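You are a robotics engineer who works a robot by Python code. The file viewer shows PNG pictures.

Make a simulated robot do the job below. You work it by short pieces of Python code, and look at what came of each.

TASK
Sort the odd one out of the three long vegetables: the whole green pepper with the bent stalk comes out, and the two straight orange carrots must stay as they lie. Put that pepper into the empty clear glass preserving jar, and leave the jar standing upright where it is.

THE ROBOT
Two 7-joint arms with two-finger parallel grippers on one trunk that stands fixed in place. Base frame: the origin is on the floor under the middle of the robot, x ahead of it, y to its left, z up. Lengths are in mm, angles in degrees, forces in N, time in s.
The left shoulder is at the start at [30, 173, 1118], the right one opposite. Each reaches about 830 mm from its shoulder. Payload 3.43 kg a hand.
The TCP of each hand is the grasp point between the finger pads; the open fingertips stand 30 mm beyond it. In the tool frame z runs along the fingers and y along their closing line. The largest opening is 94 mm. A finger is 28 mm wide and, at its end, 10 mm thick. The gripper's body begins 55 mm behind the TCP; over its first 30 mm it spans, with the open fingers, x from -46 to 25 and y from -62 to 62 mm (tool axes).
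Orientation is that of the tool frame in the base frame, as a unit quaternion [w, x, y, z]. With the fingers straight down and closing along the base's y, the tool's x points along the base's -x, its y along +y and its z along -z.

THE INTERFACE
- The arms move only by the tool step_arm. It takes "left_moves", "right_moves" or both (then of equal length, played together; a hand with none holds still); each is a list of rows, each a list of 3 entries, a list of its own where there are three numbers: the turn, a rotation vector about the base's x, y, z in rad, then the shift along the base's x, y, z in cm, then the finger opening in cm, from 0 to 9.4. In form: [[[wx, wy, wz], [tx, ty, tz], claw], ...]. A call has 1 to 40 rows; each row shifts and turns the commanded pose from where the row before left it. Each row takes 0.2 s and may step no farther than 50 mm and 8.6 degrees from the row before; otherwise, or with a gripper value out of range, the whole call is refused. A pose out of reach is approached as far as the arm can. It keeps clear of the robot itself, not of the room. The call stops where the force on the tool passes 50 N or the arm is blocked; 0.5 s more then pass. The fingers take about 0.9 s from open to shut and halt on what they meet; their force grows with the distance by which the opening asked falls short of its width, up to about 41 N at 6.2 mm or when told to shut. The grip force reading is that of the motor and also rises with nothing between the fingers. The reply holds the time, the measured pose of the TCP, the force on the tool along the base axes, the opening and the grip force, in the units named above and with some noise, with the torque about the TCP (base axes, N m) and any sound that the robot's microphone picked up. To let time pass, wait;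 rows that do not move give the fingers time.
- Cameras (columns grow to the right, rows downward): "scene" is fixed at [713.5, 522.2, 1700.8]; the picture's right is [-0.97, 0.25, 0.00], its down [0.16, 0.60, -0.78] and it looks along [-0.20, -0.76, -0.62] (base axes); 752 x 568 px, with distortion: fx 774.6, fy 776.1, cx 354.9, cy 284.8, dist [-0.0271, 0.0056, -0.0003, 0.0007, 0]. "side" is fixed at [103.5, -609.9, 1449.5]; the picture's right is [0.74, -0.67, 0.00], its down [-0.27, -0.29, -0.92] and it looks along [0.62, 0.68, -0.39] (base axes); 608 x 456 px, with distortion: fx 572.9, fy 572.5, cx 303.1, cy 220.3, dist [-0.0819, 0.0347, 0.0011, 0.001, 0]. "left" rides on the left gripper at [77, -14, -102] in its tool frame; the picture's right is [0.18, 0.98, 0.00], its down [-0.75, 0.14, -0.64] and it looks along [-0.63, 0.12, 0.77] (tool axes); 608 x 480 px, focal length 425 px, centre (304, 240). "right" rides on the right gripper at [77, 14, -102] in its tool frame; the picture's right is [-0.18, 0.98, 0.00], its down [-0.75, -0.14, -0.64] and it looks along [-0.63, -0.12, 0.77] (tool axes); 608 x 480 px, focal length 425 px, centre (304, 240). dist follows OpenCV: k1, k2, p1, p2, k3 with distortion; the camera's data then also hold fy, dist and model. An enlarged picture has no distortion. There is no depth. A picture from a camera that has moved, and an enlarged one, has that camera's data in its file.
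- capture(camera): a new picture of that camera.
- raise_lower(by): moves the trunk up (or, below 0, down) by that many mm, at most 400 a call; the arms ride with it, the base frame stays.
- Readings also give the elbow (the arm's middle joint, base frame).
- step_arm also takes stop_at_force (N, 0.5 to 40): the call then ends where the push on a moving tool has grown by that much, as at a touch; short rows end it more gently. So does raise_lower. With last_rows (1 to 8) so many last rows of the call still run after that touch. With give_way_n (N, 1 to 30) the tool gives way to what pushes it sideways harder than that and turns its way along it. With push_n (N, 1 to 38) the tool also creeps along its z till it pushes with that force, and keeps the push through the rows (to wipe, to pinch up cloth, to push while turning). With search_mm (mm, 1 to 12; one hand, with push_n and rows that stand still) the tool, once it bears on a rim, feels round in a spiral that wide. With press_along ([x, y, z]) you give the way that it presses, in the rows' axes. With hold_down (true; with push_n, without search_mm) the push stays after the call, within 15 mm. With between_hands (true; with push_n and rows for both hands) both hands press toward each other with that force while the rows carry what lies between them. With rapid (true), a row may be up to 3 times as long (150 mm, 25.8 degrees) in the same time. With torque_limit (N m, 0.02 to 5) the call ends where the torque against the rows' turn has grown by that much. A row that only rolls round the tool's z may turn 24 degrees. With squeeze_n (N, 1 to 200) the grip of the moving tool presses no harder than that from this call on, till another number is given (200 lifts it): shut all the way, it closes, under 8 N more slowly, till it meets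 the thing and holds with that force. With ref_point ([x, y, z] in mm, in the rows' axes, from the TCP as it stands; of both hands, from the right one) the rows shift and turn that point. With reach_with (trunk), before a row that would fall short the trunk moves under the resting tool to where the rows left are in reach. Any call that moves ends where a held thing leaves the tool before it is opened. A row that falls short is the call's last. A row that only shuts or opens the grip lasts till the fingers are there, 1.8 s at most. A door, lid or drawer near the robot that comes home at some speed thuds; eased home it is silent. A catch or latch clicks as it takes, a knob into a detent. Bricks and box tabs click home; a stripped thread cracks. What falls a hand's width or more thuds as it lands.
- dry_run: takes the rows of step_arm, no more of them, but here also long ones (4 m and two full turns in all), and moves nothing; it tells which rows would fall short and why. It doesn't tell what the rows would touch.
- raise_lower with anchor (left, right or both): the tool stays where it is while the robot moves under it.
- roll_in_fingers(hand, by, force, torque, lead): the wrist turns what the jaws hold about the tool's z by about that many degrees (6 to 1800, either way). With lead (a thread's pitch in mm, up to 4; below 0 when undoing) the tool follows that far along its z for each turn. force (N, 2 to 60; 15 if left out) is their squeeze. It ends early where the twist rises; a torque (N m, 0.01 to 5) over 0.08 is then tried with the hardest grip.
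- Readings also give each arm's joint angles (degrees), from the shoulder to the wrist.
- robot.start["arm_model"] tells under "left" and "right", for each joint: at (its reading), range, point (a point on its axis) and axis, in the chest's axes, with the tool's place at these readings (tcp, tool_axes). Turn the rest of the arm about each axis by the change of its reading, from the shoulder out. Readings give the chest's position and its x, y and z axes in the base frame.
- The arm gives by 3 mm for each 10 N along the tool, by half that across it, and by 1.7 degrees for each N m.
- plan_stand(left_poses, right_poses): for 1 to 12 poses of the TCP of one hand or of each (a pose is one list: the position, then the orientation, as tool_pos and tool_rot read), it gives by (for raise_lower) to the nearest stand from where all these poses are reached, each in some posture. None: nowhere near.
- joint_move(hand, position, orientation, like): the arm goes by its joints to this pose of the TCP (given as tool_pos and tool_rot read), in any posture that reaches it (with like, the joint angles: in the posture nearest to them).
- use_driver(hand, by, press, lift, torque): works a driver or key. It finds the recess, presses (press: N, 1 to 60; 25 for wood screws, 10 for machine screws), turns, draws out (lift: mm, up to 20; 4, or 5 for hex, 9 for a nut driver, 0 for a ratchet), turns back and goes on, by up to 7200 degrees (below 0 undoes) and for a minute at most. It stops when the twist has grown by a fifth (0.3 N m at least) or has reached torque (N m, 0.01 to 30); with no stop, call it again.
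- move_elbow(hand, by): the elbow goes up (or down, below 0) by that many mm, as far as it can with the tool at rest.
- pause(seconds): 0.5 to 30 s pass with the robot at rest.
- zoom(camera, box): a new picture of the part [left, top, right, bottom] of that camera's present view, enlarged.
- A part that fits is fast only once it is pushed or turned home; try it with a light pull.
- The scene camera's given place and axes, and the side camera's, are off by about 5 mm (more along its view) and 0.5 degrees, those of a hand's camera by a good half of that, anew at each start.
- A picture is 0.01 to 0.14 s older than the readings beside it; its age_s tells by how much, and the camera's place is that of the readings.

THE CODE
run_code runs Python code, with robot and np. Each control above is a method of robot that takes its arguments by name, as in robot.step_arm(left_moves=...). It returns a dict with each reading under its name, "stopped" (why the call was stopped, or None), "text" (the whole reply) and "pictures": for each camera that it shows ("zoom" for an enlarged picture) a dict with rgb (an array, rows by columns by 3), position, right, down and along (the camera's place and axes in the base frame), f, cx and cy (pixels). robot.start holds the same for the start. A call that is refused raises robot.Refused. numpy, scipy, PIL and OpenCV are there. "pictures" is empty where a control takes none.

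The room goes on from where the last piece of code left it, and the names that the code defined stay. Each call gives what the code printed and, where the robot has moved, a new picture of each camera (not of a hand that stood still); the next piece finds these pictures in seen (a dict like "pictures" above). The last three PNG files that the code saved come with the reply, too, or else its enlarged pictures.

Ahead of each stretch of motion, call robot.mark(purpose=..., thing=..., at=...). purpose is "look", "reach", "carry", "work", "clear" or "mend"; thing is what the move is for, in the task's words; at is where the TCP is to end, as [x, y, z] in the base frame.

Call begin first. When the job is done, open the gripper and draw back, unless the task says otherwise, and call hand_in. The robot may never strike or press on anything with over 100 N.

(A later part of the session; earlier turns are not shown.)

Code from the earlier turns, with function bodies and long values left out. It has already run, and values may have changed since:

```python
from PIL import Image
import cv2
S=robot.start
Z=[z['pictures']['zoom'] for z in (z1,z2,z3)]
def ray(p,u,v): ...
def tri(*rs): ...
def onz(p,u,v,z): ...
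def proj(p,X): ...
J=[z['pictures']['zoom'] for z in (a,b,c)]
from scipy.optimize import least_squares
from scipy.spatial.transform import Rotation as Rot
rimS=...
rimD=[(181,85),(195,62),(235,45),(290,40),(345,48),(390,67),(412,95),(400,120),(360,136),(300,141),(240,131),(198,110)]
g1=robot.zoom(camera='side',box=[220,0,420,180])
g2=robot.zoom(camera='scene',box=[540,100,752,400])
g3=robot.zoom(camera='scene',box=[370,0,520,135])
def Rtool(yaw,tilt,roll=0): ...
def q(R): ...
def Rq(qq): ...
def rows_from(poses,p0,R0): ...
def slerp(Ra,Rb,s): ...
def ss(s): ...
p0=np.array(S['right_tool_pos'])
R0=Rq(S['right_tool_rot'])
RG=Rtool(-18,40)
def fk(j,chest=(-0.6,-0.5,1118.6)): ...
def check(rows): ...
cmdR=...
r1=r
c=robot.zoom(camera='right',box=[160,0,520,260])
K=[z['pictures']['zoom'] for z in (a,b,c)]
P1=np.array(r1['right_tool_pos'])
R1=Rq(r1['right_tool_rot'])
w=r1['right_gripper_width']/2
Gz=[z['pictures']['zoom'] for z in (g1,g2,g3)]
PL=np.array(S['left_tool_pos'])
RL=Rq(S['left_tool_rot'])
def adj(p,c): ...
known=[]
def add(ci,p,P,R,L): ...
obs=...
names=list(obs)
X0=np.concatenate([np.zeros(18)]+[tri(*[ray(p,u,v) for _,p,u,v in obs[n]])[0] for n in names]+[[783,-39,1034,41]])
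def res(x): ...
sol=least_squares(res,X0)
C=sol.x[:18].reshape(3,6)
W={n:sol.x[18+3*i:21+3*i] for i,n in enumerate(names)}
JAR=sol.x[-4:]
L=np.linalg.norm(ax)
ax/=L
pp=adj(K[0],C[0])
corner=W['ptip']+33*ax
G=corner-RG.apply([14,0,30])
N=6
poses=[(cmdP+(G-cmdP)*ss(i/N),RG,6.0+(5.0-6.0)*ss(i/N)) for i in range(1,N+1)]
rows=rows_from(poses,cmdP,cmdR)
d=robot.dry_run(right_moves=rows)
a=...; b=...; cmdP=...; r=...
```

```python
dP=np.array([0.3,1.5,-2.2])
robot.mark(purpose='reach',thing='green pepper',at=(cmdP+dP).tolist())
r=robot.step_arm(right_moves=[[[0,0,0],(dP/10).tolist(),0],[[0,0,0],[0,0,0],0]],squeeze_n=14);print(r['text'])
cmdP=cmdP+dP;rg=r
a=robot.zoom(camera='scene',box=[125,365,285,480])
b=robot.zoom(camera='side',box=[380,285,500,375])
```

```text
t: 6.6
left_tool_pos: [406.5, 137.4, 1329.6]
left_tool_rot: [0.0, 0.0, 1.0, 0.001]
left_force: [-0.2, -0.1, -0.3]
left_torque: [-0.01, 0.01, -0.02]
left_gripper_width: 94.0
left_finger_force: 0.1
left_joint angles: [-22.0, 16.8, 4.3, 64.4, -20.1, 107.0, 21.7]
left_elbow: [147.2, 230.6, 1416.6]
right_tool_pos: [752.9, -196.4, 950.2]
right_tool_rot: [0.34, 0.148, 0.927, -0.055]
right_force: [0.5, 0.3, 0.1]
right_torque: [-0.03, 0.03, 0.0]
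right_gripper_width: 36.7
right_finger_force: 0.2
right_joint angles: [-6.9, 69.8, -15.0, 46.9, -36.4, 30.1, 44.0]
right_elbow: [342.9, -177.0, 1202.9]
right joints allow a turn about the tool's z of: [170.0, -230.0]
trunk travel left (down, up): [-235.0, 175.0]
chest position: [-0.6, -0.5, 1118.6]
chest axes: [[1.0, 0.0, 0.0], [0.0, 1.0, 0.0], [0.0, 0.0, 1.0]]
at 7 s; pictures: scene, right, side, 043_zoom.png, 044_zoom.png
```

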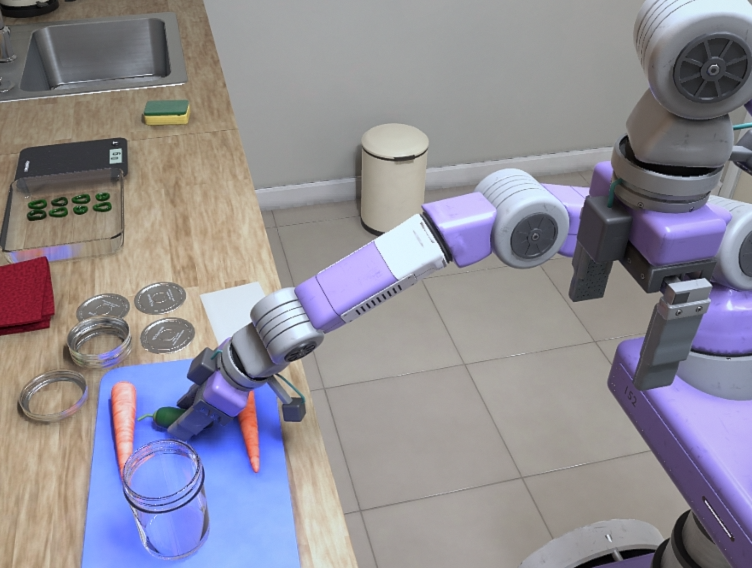

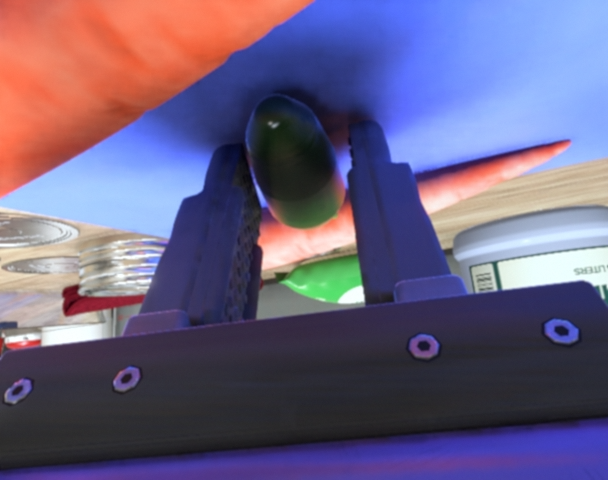

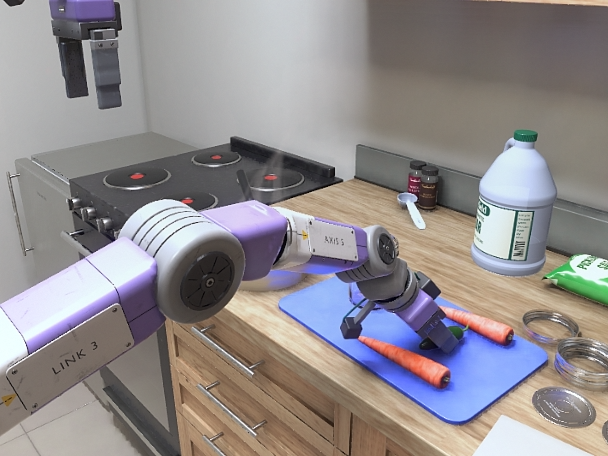

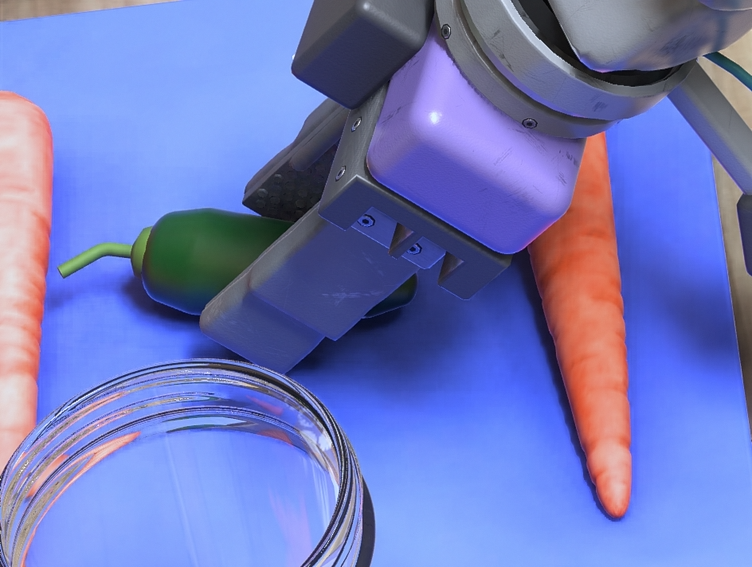

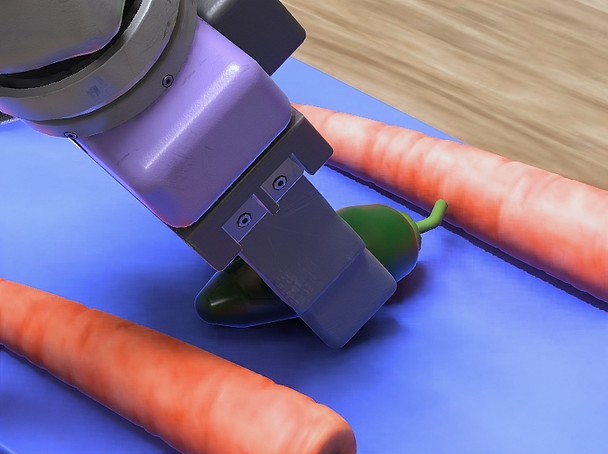

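```python
r=robot.step_arm(right_moves=[[[0,0,0],[0,0,0],0]]*2)
def show(r): print({k:v for k,v in r.items() if k.startswith('right') or k in('t','stopped') or 'sound' in k})
show(r);rg=r
```

```text
{'stopped': None, 't': 7.8, 'right_tool_pos': [752.9, -196.5, 950.1], 'right_tool_rot': [0.34, 0.148, 0.927, -0.055], 'right_force': [0.0, -0.4, 0.3], 'right_mean force': [0.34, 0.04, 0.12], 'right_torque': [-0.02, 0.01, -0.02], 'right_gripper_width': 26.4, 'right_finger_force': 11.9, 'right_joint angles': [-6.9, 69.8, -15.0, 47.0, -36.4, 30.1, 44.0], 'right_elbow': [342.8, -172.1, 1201.5], "right joints allow a turn about the tool's z of": [170.0, -230.0]}
at 8 s; pictures: scene, right, side
```

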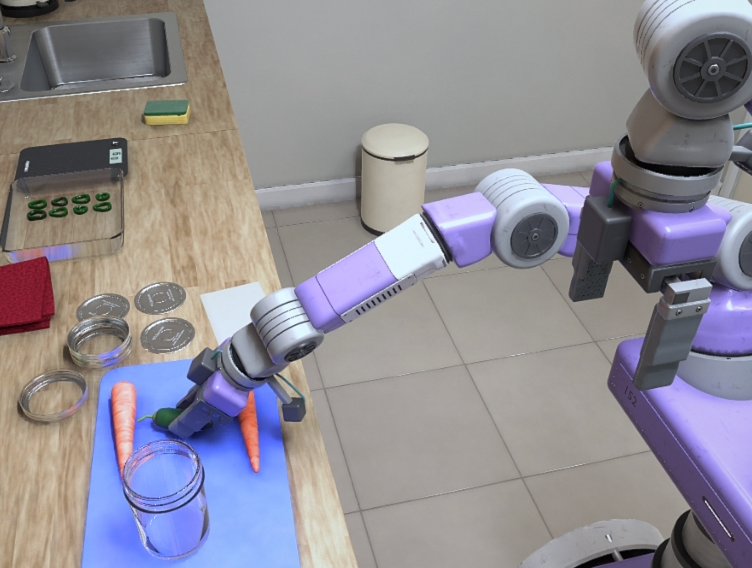

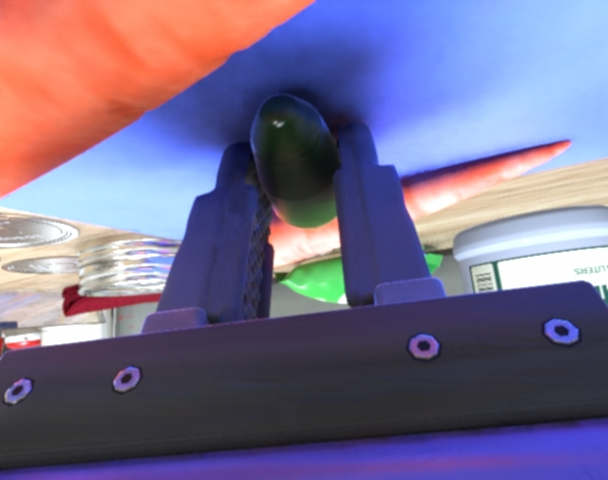

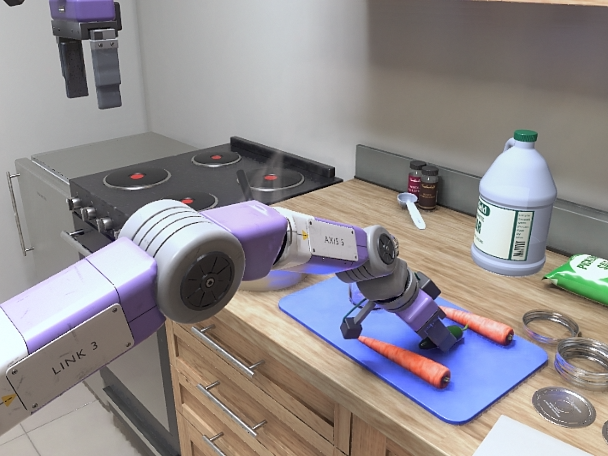

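```python
Pg=np.array(rg['right_tool_pos']);Rg=Rq(rg['right_tool_rot'])
tT=Rg.inv().apply(W['ptip']-Pg);bT=Rg.inv().apply(W['stalk base']-Pg);eT=Rg.inv().apply(W['stalk end']-Pg)
print(tT,bT,eT)
dy=(tT[1]+bT[1])/2
for v in (tT,bT,eT): v[1]-=dy
def pepper_pts(tT,bT,eT):
    a=(bT-tT)/np.linalg.norm(bT-tT);u=np.cross(a,[0,1,0]);u/=np.linalg.norm(u);v=np.cross(a,u)
    out=[]
    for s in np.linspace(0,82,28):
        rr=np.interp(s,[0,2,12,34,63,76,82],[1,5,9.7,13.6,15.3,12,4])
        for t in np.linspace(0,2*np.pi,16,endpoint=False): out.append(tT+s*a+rr*(np.cos(t)*u+np.sin(t)*v))
    out+=[bT+(eT-bT)*s for s in np.linspace(0,1,6)]
    return np.array(out)
def box(xs,ys,zs,st=2.5):
    g=[np.linspace(a,b,max(2,int(abs(b-a)/st)+1)) for a,b in (xs,ys,zs)]
    return np.array(np.meshgrid(*g)).reshape(3,-1).T
def hand_pts(op):
    h=op/2;o=[]
    for s in (1,-1):
        o+=[box((-14,14),(s*h,s*(h+10.5)),(3,30)),box((-14.5,14.5),(s*h,s*(h+16)),(-55,3))]
    o+=[box((-46,25),(-62,62),(-110,-55),8),box((60,100),(-5,35),(-125,-90),8),box((-45,45),(-45,45),(-240,-110),15)]
    return np.vstack(o)
def clear(X,jar):
    rho=np.hypot(X[:,0]-jar[0],X[:,1]-jar[1])
    dr=np.maximum(37.5-rho,rho-43.5);dz=X[:,2]-jar[2]
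    return np.where((dr<0)&(dz<0),np.maximum(dr,dz),np.hypot(np.maximum(dr,0),np.maximum(dz,0))).min()
PP=pepper_pts(tT,bT,eT);HP=hand_pts(35)
ALL=np.vstack([PP,HP[HP[:,2]>-60]])
sh=np.array([29.4,-173.9,1118.6])
for t2 in (46,48,50,52,55):
    R=Rtool(10,t2,-180);f=np.array([np.cos(np.radians(10)),np.sin(np.radians(10)),0]);A=R.apply(ALL)
    best=None
    for off in np.arange(-30,1,1.):
        z=1120
        while z>1000 and clear(A+np.array([JAR[0],JAR[1],z-1])+off*f,JAR)>4.5: z-=1
        if best is None or z<best[1]: best=(off,z)
    P=np.array([JAR[0],JAR[1],best[1]])+best[0]*f
    print(t2,best,P.round(1),'stalk end',(P+R.apply(eT)).round(1),'base',(P+R.apply(bT)).round(1),'tip',(P+R.apply(tT)).round(1),'wrist',np.linalg.norm(P-R.apply([0,0,205])-sh).round(1))
```

```text
[34.22975417 -1.91219308  2.18113412] [-33.08894887  -2.24687588  49.32346352] [-46.09148653   7.10027743  61.24498075]
46 (np.float64(-14.0), 1053) [ 774.7  -41.3 1053. ] stalk end [788.1 -48.2 977.3] base [787.  -38.9 994.9] tip [ 799.7  -37.  1076.1] wrist 614.4
48 (np.float64(-15.0), 1054) [ 773.7  -41.4 1054. ] stalk end [789.8 -47.9 978.8] base [788.  -38.8 996.4] tip [ 797.9  -37.3 1078. ] wrist 608.0
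50 (np.float64(-15.0), 1054) [ 773.7  -41.4 1054. ] stalk end [792.3 -47.5 979.3] base [789.9 -38.4 996.9] tip [ 797.1  -37.5 1078.8] wrist 602.7
52 (np.float64(-16.0), 1054) [ 772.7  -41.6 1054. ] stalk end [793.9 -47.2 980. ] base [790.9 -38.2 997.6] tip [ 795.2  -37.8 1079.6] wrist 596.7
55 (np.float64(-16.0), 1054) [ 772.7  -41.6 1054. ] stalk end [797.7 -46.5 981.1] base [793.8 -37.7 998.6] tip [ 793.8  -38.1 1080.8] wrist 589.5
at 8 s; pictures: none, as the robot has not moved
```

```python
from scipy.interpolate import PchipInterpolator
RH=Rtool(10,54,-180)
midT=tT+(bT-tT)*0.7
H=np.array([JAR[0]+2,JAR[1],0])-RH.apply(midT);H[2]=1128
N=30
def trap(n,r0,r1):
    v=np.minimum(1,np.minimum((np.arange(n)+0.7)/r0,(n-np.arange(n)-0.3)/r1));return np.cumsum(v)/v.sum()
rs=np.r_[np.zeros(3),trap(N-3,3,3)]
B=[cmdP,cmdP+[-25,0,150],H+[-25,-150,45],H]
tt=np.linspace(0,1,400)[:,None]
cur=(1-tt)**3*B[0]+3*(1-tt)**2*tt*B[1]+3*(1-tt)*tt**2*B[2]+tt**3*B[3]
al=np.r_[0,np.cumsum(np.linalg.norm(np.diff(cur,axis=0),axis=1))];al/=al[-1]
v=np.interp(np.arange(N),[0,2,6,12,25,29],[6,18,18,11,9,2]);sp=np.cumsum(v)/v.sum()
poses=[]
FULL=np.vstack([PP,hand_pts(26.4)])
for i in range(N):
    P=np.array([np.interp(sp[i],al,cur[:,k]) for k in range(3)])
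    s=rs[i];R=Rtool(-18+28*s,40+14*min(1,s*1.6),-180*s)
    poses.append((P,R,0))
    X=P+R.apply(FULL)
    print(i,P.round(0),round(180*s),'jar',clear(X,JAR).round(0),'minz',X[:,2].min().round(0),'wrist',np.linalg.norm(P-R.apply([0,0,205])-sh).round(0))
rows=rows_from(poses,cmdP,cmdR);check(rows)
RE=Rtool(10,48,-180);E=np.array([773.7,-41.4,1052])
d=robot.dry_run(right_moves=rows_from(poses+[(E,RE,0)],cmdP,cmdR));print(d['text'])
```

```text
0 [ 751. -196.  955.] 0 jar 56.0 minz 921.0 wrist 597.0
1 [ 750. -196.  966.] 0 jar 56.0 minz 932.0 wrist 595.0
2 [ 747. -196.  982.] 0 jar 57.0 minz 948.0 wrist 593.0
3 [ 745. -196.  999.] 2 jar 60.0 minz 965.0 wrist 591.0
4 [ 743. -195. 1015.] 6 jar 66.0 minz 981.0 wrist 589.0
5 [ 742. -195. 1032.] 13 jar 73.0 minz 997.0 wrist 586.0
6 [ 741. -193. 1048.] 20 jar 81.0 minz 1012.0 wrist 583.0
7 [ 740. -191. 1064.] 27 jar 88.0 minz 1026.0 wrist 582.0
8 [ 740. -189. 1078.] 35 jar 88.0 minz 1039.0 wrist 581.0
9 [ 740. -185. 1091.] 42 jar 86.0 minz 1051.0 wrist 581.0
10 [ 741. -181. 1102.] 49 jar 81.0 minz 1062.0 wrist 581.0
11 [ 742. -175. 1112.] 57 jar 77.0 minz 1072.0 wrist 581.0
12 [ 744. -169. 1120.] 64 jar 73.0 minz 1080.0 wrist 581.0
13 [ 746. -162. 1127.] 72 jar 69.0 minz 1087.0 wrist 581.0
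14 [ 747. -154. 1133.] 79 jar 65.0 minz 1093.0 wrist 582.0
15 [ 750. -145. 1136.] 86 jar 61.0 minz 1093.0 wrist 582.0
16 [ 752. -136. 1139.] 94 jar 57.0 minz 1092.0 wrist 583.0
17 [ 754. -127. 1140.] 101 jar 53.0 minz 1089.0 wrist 583.0
18 [ 756. -118. 1141.] 108 jar 50.0 minz 1086.0 wrist 583.0
19 [ 758. -109. 1141.] 116 jar 46.0 minz 1082.0 wrist 584.0
20 [ 759. -100. 1140.] 123 jar 43.0 minz 1078.0 wrist 586.0
21 [ 761.  -92. 1139.] 131 jar 40.0 minz 1073.0 wrist 588.0
22 [ 763.  -83. 1138.] 138 jar 38.0 minz 1069.0 wrist 590.0
23 [ 764.  -75. 1136.] 145 jar 37.0 minz 1065.0 wrist 592.0
24 [ 766.  -67. 1135.] 153 jar 36.0 minz 1062.0 wrist 594.0
25 [ 767.  -59. 1133.] 160 jar 36.0 minz 1059.0 wrist 596.0
26 [ 768.  -52. 1131.] 167 jar 35.0 minz 1057.0 wrist 598.0
27 [ 769.  -48. 1129.] 174 jar 34.0 minz 1056.0 wrist 599.0
28 [ 770.  -44. 1129.] 178 jar 33.0 minz 1055.0 wrist 600.0
29 [ 770.  -43. 1128.] 180 jar 33.0 minz 1055.0 wrist 600.0
30 rows, max step 16.7 mm 8.3 deg
every row is in reach
at 8 s; pictures: scene, side
```

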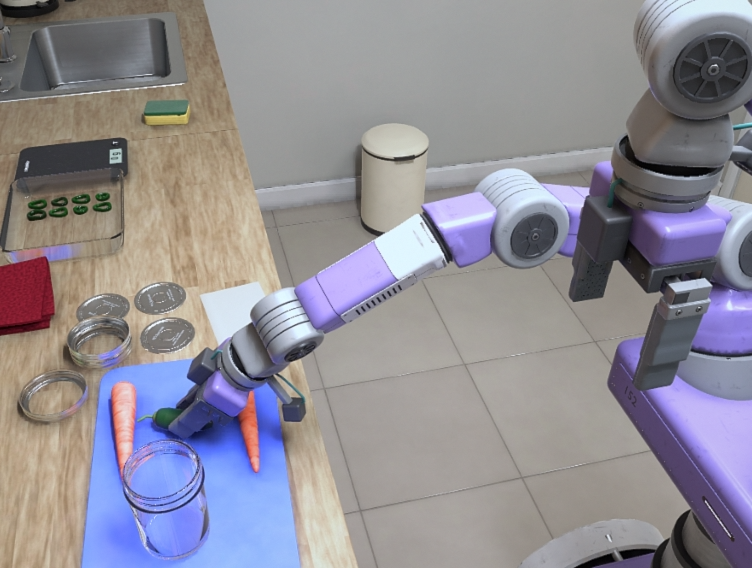

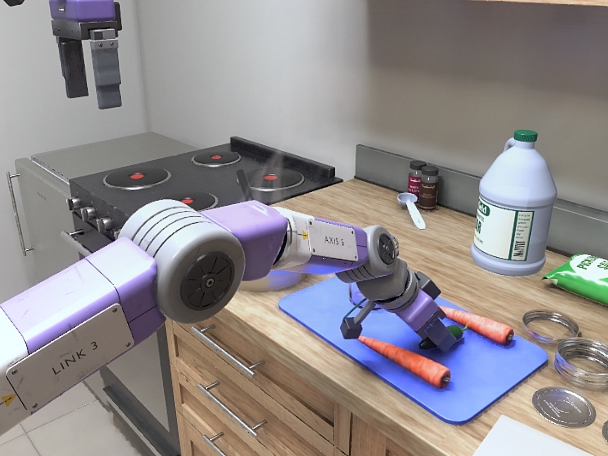

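```python
robot.mark(purpose='carry',thing='green pepper',at=E.tolist())
r=robot.step_arm(right_moves=rows);show(r);rh=r
cmdP,cmdR=poses[-1][0].copy(),poses[-1][1]
a=robot.zoom(camera='scene',box=[70,330,290,560])
b=robot.zoom(camera='side',box=[300,140,460,320])
c=robot.zoom(camera='right',box=[130,0,490,284])
M=[z['pictures']['zoom'] for z in (a,b,c)]
Ph=np.array(r['right_tool_pos']);Rh=Rq(r['right_tool_rot'])
th=np.linspace(0,2*np.pi,48,endpoint=False)
def overlay(p,ci,P,R,jar,name):
    im=p['rgb'].copy();pp=adj(p,C[ci])
    ring=np.c_[jar[0]+jar[3]*np.cos(th),jar[1]+jar[3]*np.sin(th),np.full_like(th,jar[2])]
    for u,v in proj(pp,ring): cv2.circle(im,(int(round(u)),int(round(v))),1,(255,0,0),-1)
    for u,v in proj(pp,P+R.apply([tT,bT,eT])): cv2.circle(im,(int(round(u)),int(round(v))),3,(255,255,0),1)
    Image.fromarray(im).save(name)
for i,p in enumerate(M): overlay(p,i,Ph,Rh,JAR,f'm{i}.png')
```

```text
{'stopped': None, 't': 14.1, 'right_tool_pos': [770.3, -43.2, 1126.2], 'right_tool_rot': [-0.037, 0.888, 0.077, 0.452], 'right_force': [-0.2, -1.2, 0.0], 'right_torque': [0.03, -0.03, -0.01], 'right_gripper_width': 26.5, 'right_finger_force': 11.8, 'right_joint angles': [-4.5, 61.7, 25.2, 45.5, -64.8, 34.0, -150.8], 'right_elbow': [327.9, -180.6, 1249.1], "right joints allow a turn about the tool's z of": [360.0, -20.0]}
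at 14 s; pictures: scene, right, side, m0.png, m1.png, m2.png
```

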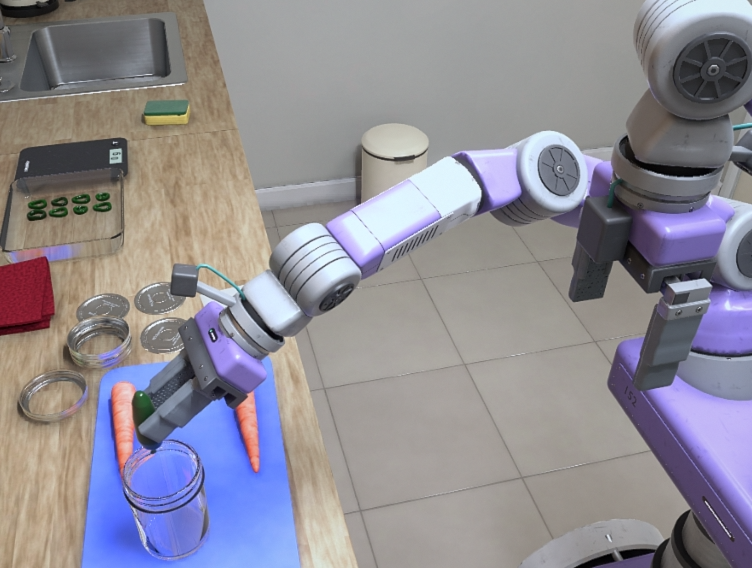

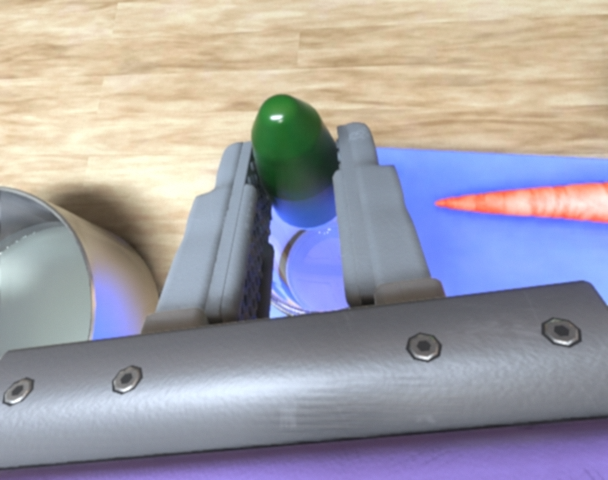

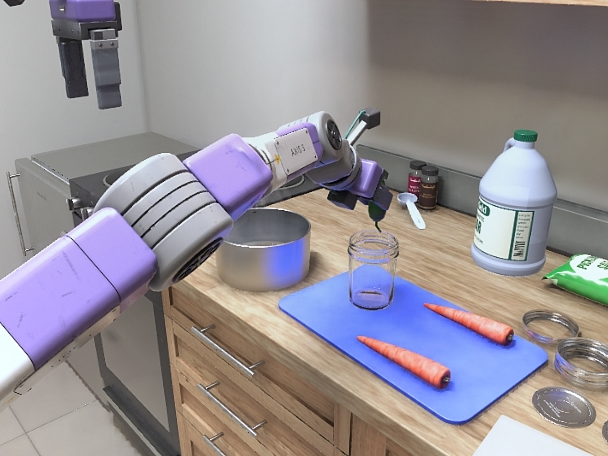

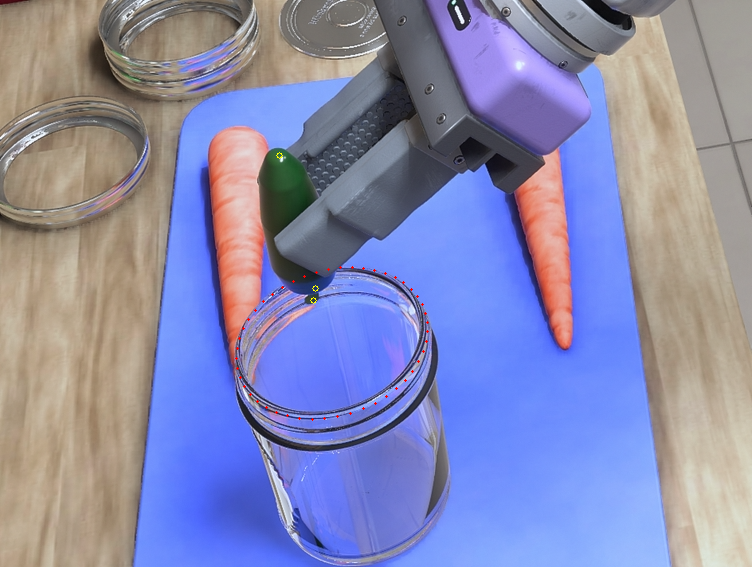

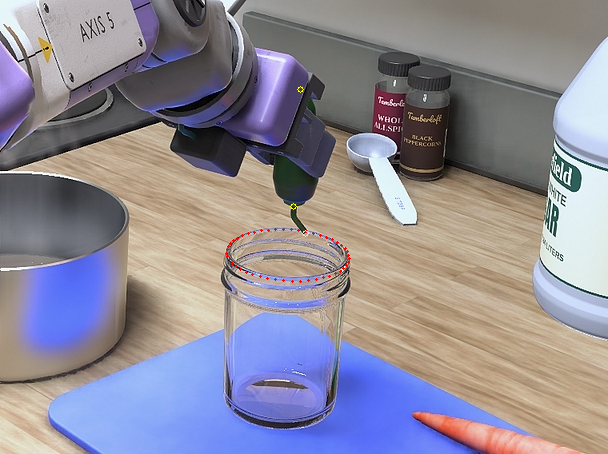

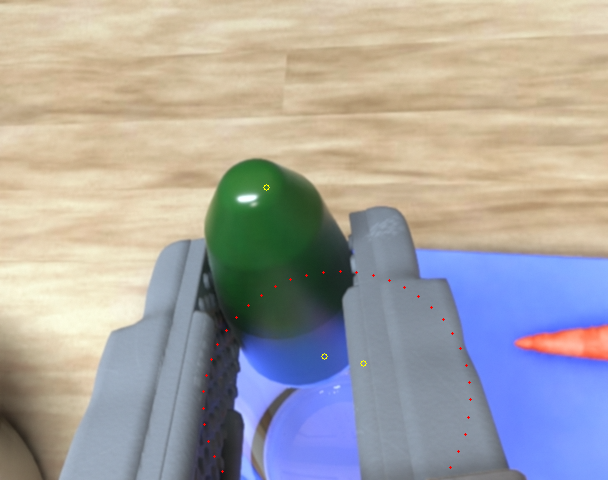

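```python
HP=hand_pts(34);ALL=np.vstack([PP,HP])
E=np.array([773.5,-41.4,1051.5])
N=8
poses=[(cmdP+(E-cmdP)*ss(i/N),slerp(cmdR,RE,ss(i/N)),0) for i in range(1,N+1)]
print([clear(P+R.apply(ALL),JAR).round(1) for P,R,_ in poses])
rows=rows_from(poses,cmdP,cmdR);check(rows)
robot.mark(purpose='carry',thing='green pepper',at=E.tolist())
r=robot.step_arm(right_moves=rows,stop_at_force=4);show(r)
cmdP,cmdR=E.copy(),RE
Pe=np.array(r['right_tool_pos']);Re=Rq(r['right_tool_rot'])
print('clear open',clear(Pe+Re.apply(ALL),JAR))
a=robot.zoom(camera='scene',box=[95,410,255,565])
b=robot.zoom(camera='side',box=[315,195,435,320])
```

```text
[np.float64(31.4), np.float64(28.3), np.float64(27.8), np.float64(24.2), np.float64(13.9), np.float64(9.1), np.float64(5.2), np.float64(2.9)]
8 rows, max step 14.1 mm 1.1 deg
{'stopped': None, 't': 17.8, 'right_tool_pos': [772.3, -43.8, 1053.0], 'right_tool_rot': [-0.035, 0.909, 0.079, 0.407], 'right_force': [0.3, -0.1, 0.7], 'right_torque': [-0.03, -0.01, 0.02], 'right_gripper_width': 26.5, 'right_finger_force': 11.9, 'right_joint angles': [-3.4, 69.3, 25.3, 40.8, -62.7, 35.5, -154.4], 'right_elbow': [338.4, -169.7, 1207.9], "right joints allow a turn about the tool's z of": [360.0, -20.0]}
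clear open 2.163967025996342
at 18 s; pictures: scene, right, side, 056_zoom.png, 057_zoom.png
```

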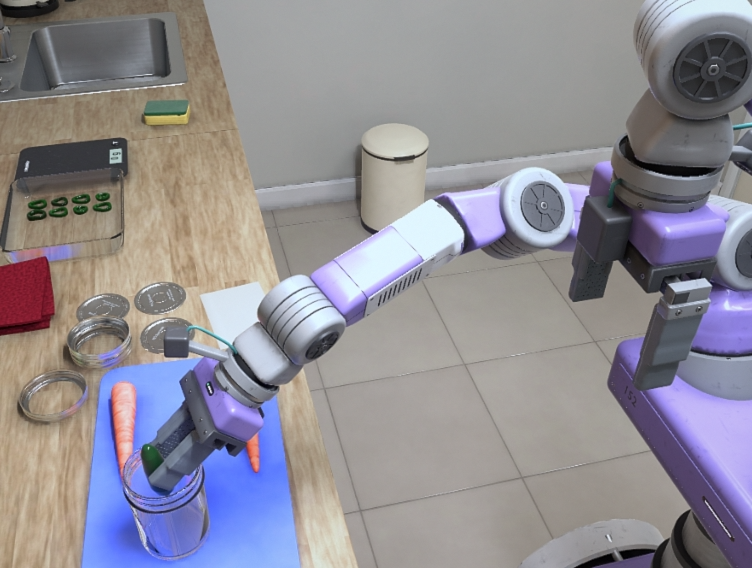

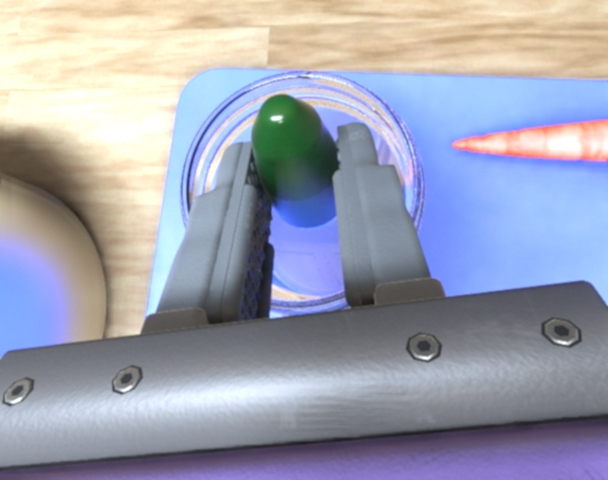

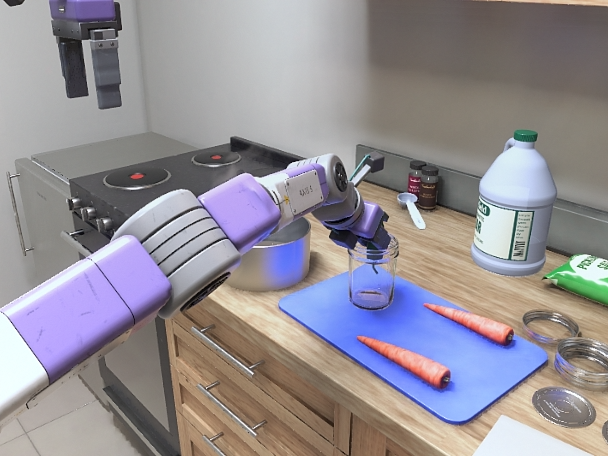

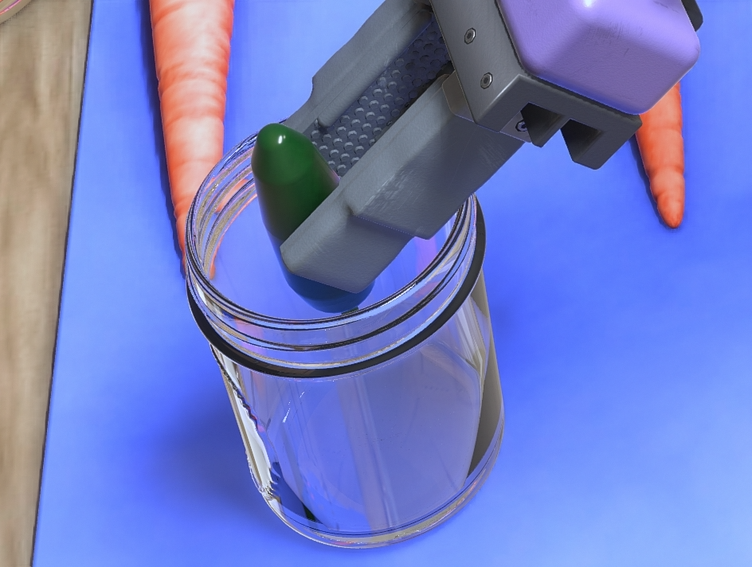

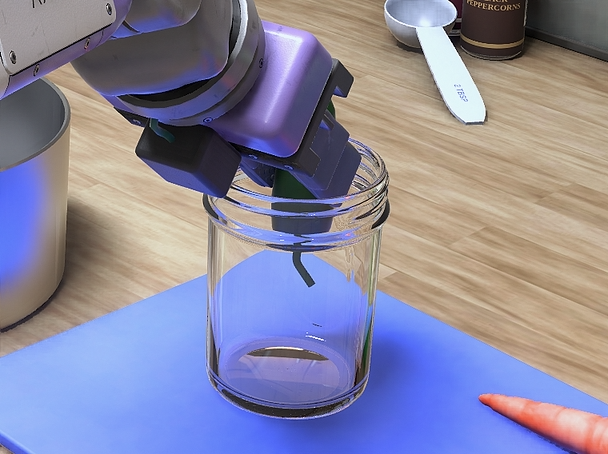

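```python
pp=adj(seen['right'],C[2])
L=[(181,188),(187,152),(205,118),(235,90),(270,75),(303,71),(345,78),(385,102),(412,138),(425,185),(421,222),(184,218)]
for z in (1033,1036,1039):
    P=np.array([onz(pp,u,v,z) for u,v in L])
    f=least_squares(lambda q:np.hypot(P[:,0]-q[0],P[:,1]-q[1])-q[2],[780,-40,40])
    j=[f.x[0],f.x[1],z]
    print(z,f.x.round(1),np.std(f.fun).round(2),[clear(Pe+np.array(dd)+Re.apply(np.vstack([PP,hand_pts(33)])),j).round(1) for dd in ([0,0,0],[2,1,0],[3,1.5,-2],[3,1.5,-4])])
```

```text
1033 [787.2 -35.7  43.2] 0.55 [np.float64(1.8), np.float64(3.2), np.float64(3.0), np.float64(2.2)]
1036 [786.4 -36.2  42.3] 0.54 [np.float64(1.2), np.float64(2.4), np.float64(2.2), np.float64(0.2)]
1039 [785.6 -36.7  41.4] 0.53 [np.float64(0.3), np.float64(1.2), np.float64(-0.8), np.float64(-2.8)]
at 18 s; pictures: none, as the robot has not moved
```

```python
dP=np.array([2.5,2.0,0])
robot.mark(purpose='clear',thing='green pepper',at=(cmdP+dP).tolist())
r=robot.step_arm(right_moves=[[[0,0,0],(dP/10).tolist(),0],[[0,0,0],[0,0,0],3.3],[[0,0,0],[0,0,0],3.3],[[0,0,0],[0,0,0],3.3]]);print(r['text'])
cmdP=cmdP+dP
a=robot.zoom(camera='scene',box=[95,410,255,565])
b=robot.zoom(camera='side',box=[315,195,435,320])
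```

```text
t: 19.0
left_tool_pos: [406.4, 137.4, 1329.6]
left_tool_rot: [0.0, 0.0, 1.0, 0.001]
left_force: [1.0, -0.4, 0.3]
left_mean force: [0.28, -0.03, 0.12]
left_torque: [-0.02, -0.03, -0.02]
left_gripper_width: 94.0
left_finger_force: 0.0
left_joint angles: [-22.0, 16.8, 4.3, 64.4, -20.1, 107.0, 21.7]
left_elbow: [147.2, 230.6, 1416.6]
right_tool_pos: [776.2, -40.9, 1052.3]
right_tool_rot: [-0.035, 0.909, 0.079, 0.407]
right_force: [0.2, -0.5, 0.6]
right_mean force: [0.14, 0.08, 0.04]
right_torque: [0.03, 0.0, 0.03]
right_gripper_width: 33.5
right_finger_force: 0.0
right_joint angles: [-3.8, 70.4, 25.8, 38.7, -62.3, 36.2, -155.7]
right_elbow: [343.7, -167.5, 1204.8]
right joints allow a turn about the tool's z of: [360.0, -10.0]
trunk travel left (down, up): [-235.0, 175.0]
chest position: [-0.6, -0.5, 1118.6]
chest axes: [[1.0, 0.0, 0.0], [0.0, 1.0, 0.0], [0.0, 0.0, 1.0]]
at 19 s; pictures: scene, right, side, 060_zoom.png, 061_zoom.png
```

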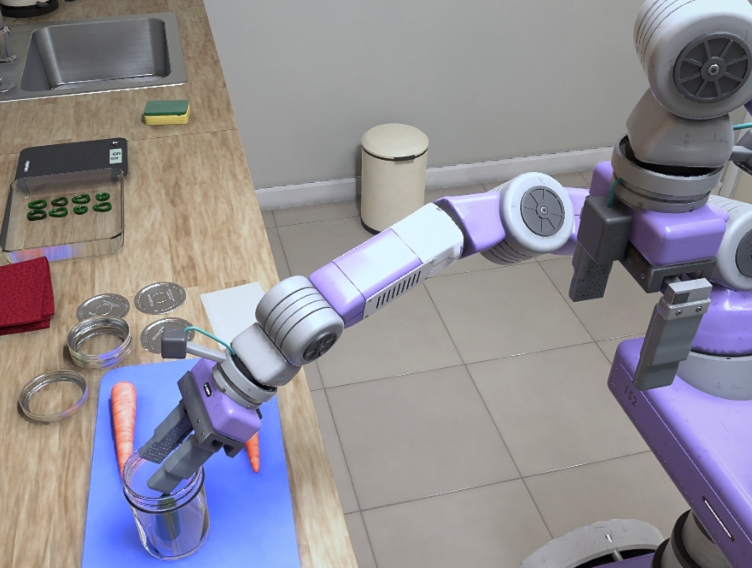

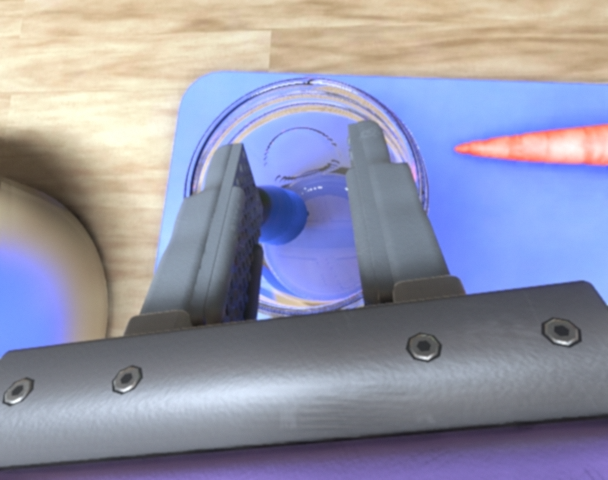

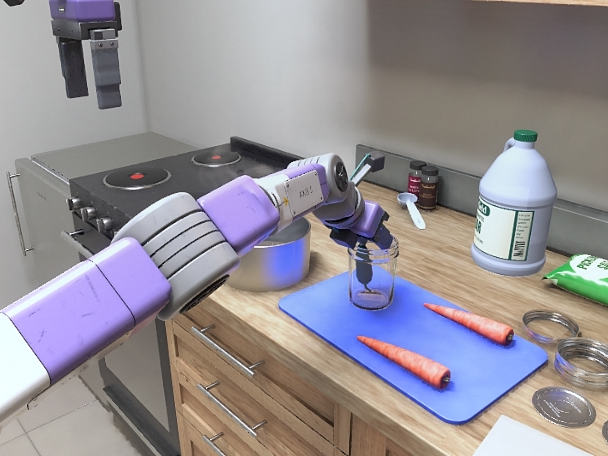

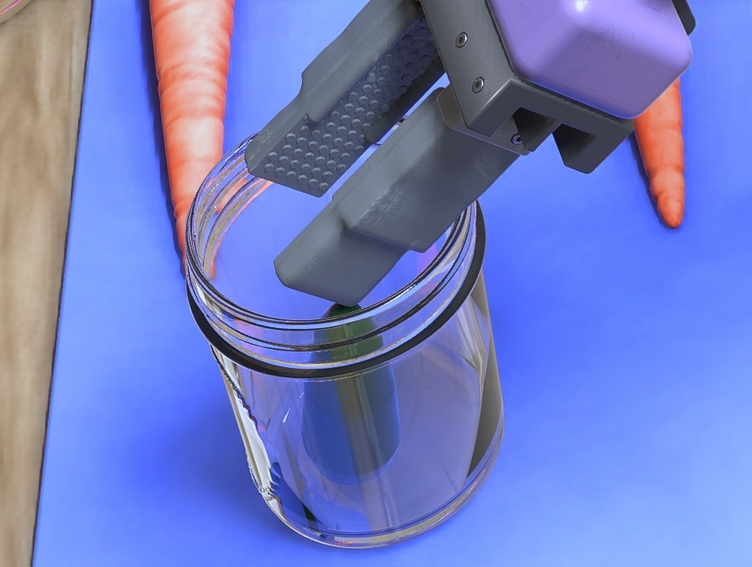

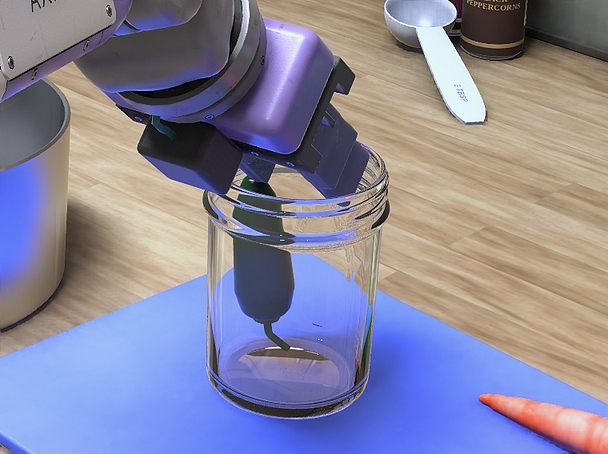

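```python
A0=adj(a['pictures']['zoom'],C[0]);B0=adj(b['pictures']['zoom'],C[1])
print('tip',tri(ray(A0,343,305),ray(B0,255,178)),'shoulder',tri(ray(A0,353,450),ray(B0,265,310)))
END=np.array([650,-85,1200.])
B=[cmdP,cmdP+[-15,-3,80],END+[50,22,-30],END]
N=10;poses=[]
for i in range(1,N+1):
    t=ss(i/N);P=(1-t)**3*B[0]+3*(1-t)**2*t*B[1]+3*(1-t)*t**2*B[2]+t**3*B[3]
    op=3.3 if i<=4 else 3.3+(9.4-3.3)*min(1,(i-4)/5)
    poses.append((P,cmdR,min(op,9.4)))
print([clear(P+R.apply(hand_pts(o*10)),JAR).round(1) for P,R,o in poses])
rows=rows_from(poses,cmdP,cmdR);check(rows)
d=robot.dry_run(right_moves=rows);print(d['text'])
if 'every row is in reach' in d['text']:
    robot.mark(purpose='clear',thing='glass preserving jar',at=END.tolist())
    r=robot.step_arm(right_moves=rows);print(r['text'])
    cmdP=END
    a=robot.zoom(camera='scene',box=[90,340,290,568])
    b=robot.zoom(camera='side',box=[330,215,530,405])
    c=robot.zoom(camera='side',box=[325,222,425,317])
```

```text
tip (array([ 787.1,  -14.8, 1021.8]), [1.0, 1.0]) shoulder (array([795.1, -17.7, 947.8]), [0.7, 0.7])
[np.float64(6.7), np.float64(12.4), np.float64(32.1), np.float64(55.7), np.float64(78.9), np.float64(102.9), np.float64(125.4), np.float64(144.2), np.float64(157.0), np.float64(161.4)]
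10 rows, max step 30.5 mm 0.0 deg
every row is in reach
t: 21.5
left_tool_pos: [406.6, 137.3, 1329.5]
left_tool_rot: [0.0, 0.0, 1.0, 0.001]
left_force: [0.9, 0.9, 0.1]
left_torque: [0.0, 0.01, 0.02]
left_gripper_width: 94.0
left_finger_force: 0.1
left_joint angles: [-22.0, 16.8, 4.3, 64.4, -20.1, 107.0, 21.7]
left_elbow: [147.2, 230.6, 1416.6]
right_tool_pos: [649.7, -87.1, 1201.3]
right_tool_rot: [-0.037, 0.911, 0.078, 0.404]
right_force: [-0.7, 0.1, -0.1]
right_torque: [-0.01, -0.01, 0.02]
right_gripper_width: 93.6
right_finger_force: 0.1
right_joint angles: [3.2, 33.7, 29.3, 79.8, -61.4, 38.2, -143.0]
right_elbow: [233.9, -255.6, 1355.8]
right joints allow a turn about the tool's z of: [360.0, -30.0]
trunk travel left (down, up): [-235.0, 175.0]
chest position: [-0.5, -0.5, 1118.5]
chest axes: [[1.0, 0.0, -0.0001], [0.0, 1.0, 0.0], [0.0001, 0.0, 1.0]]
at 21 s; pictures: scene, right, side, 065_zoom.png, 066_zoom.png, 067_zoom.png
```

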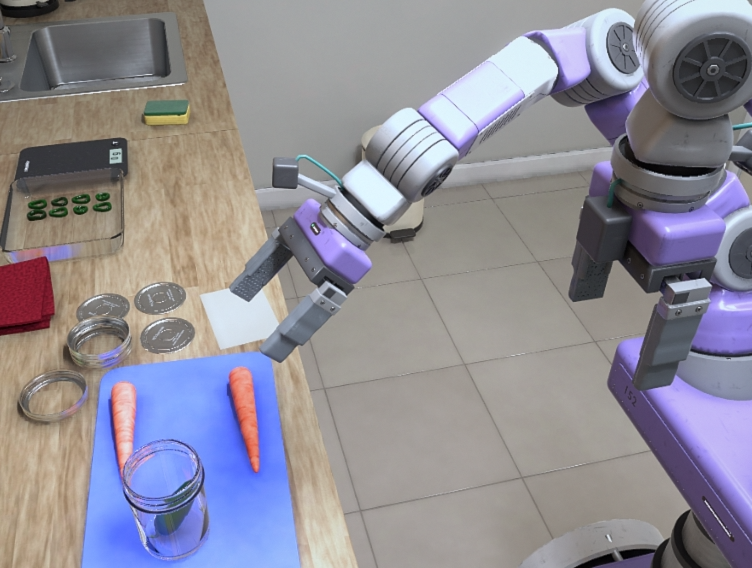

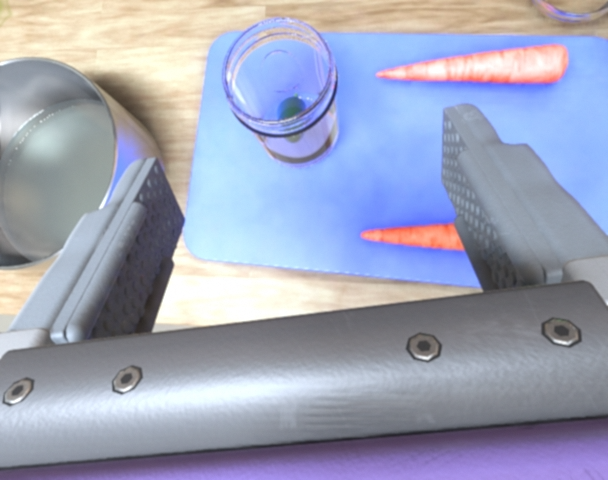

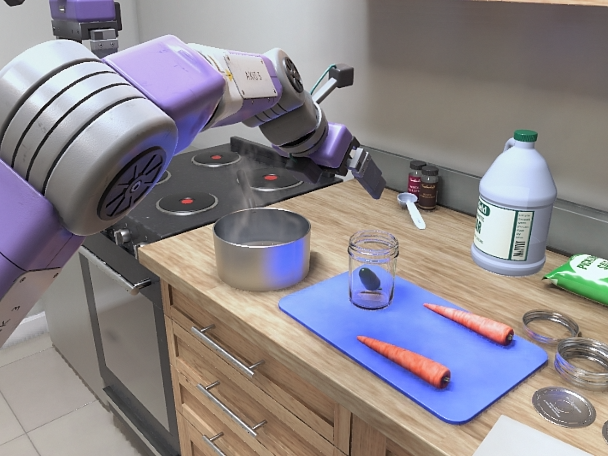

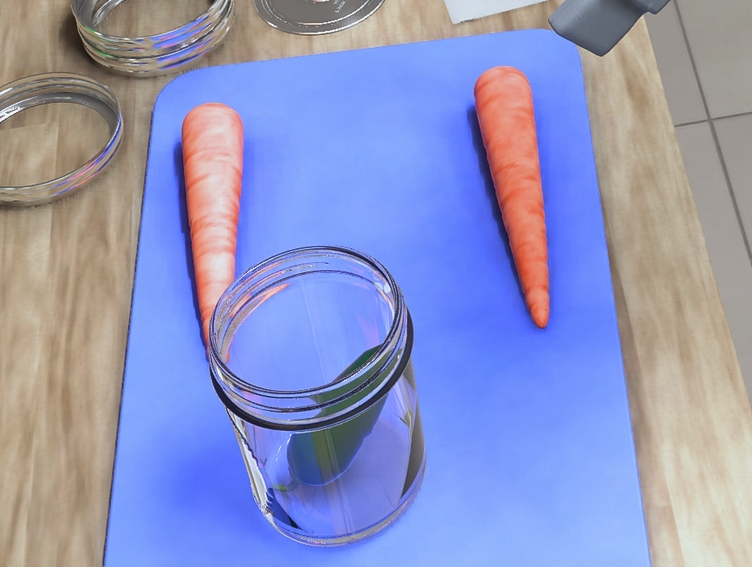

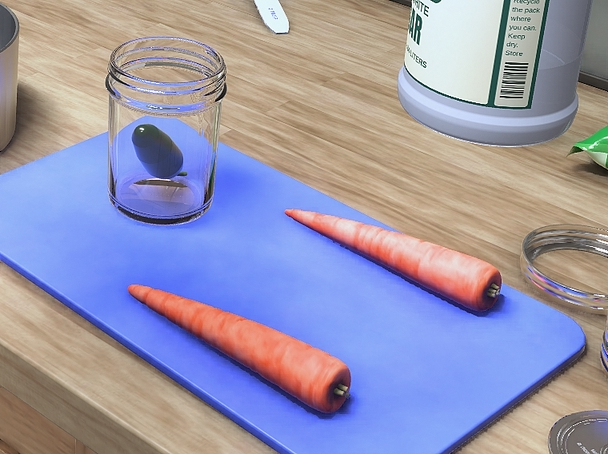

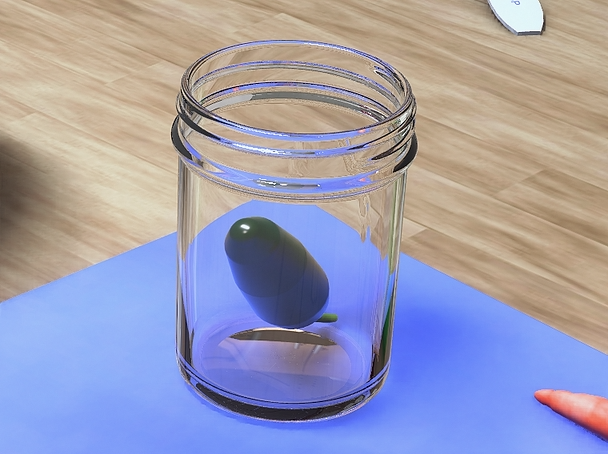

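Request:
hand_in()

```text
Handed in.
```

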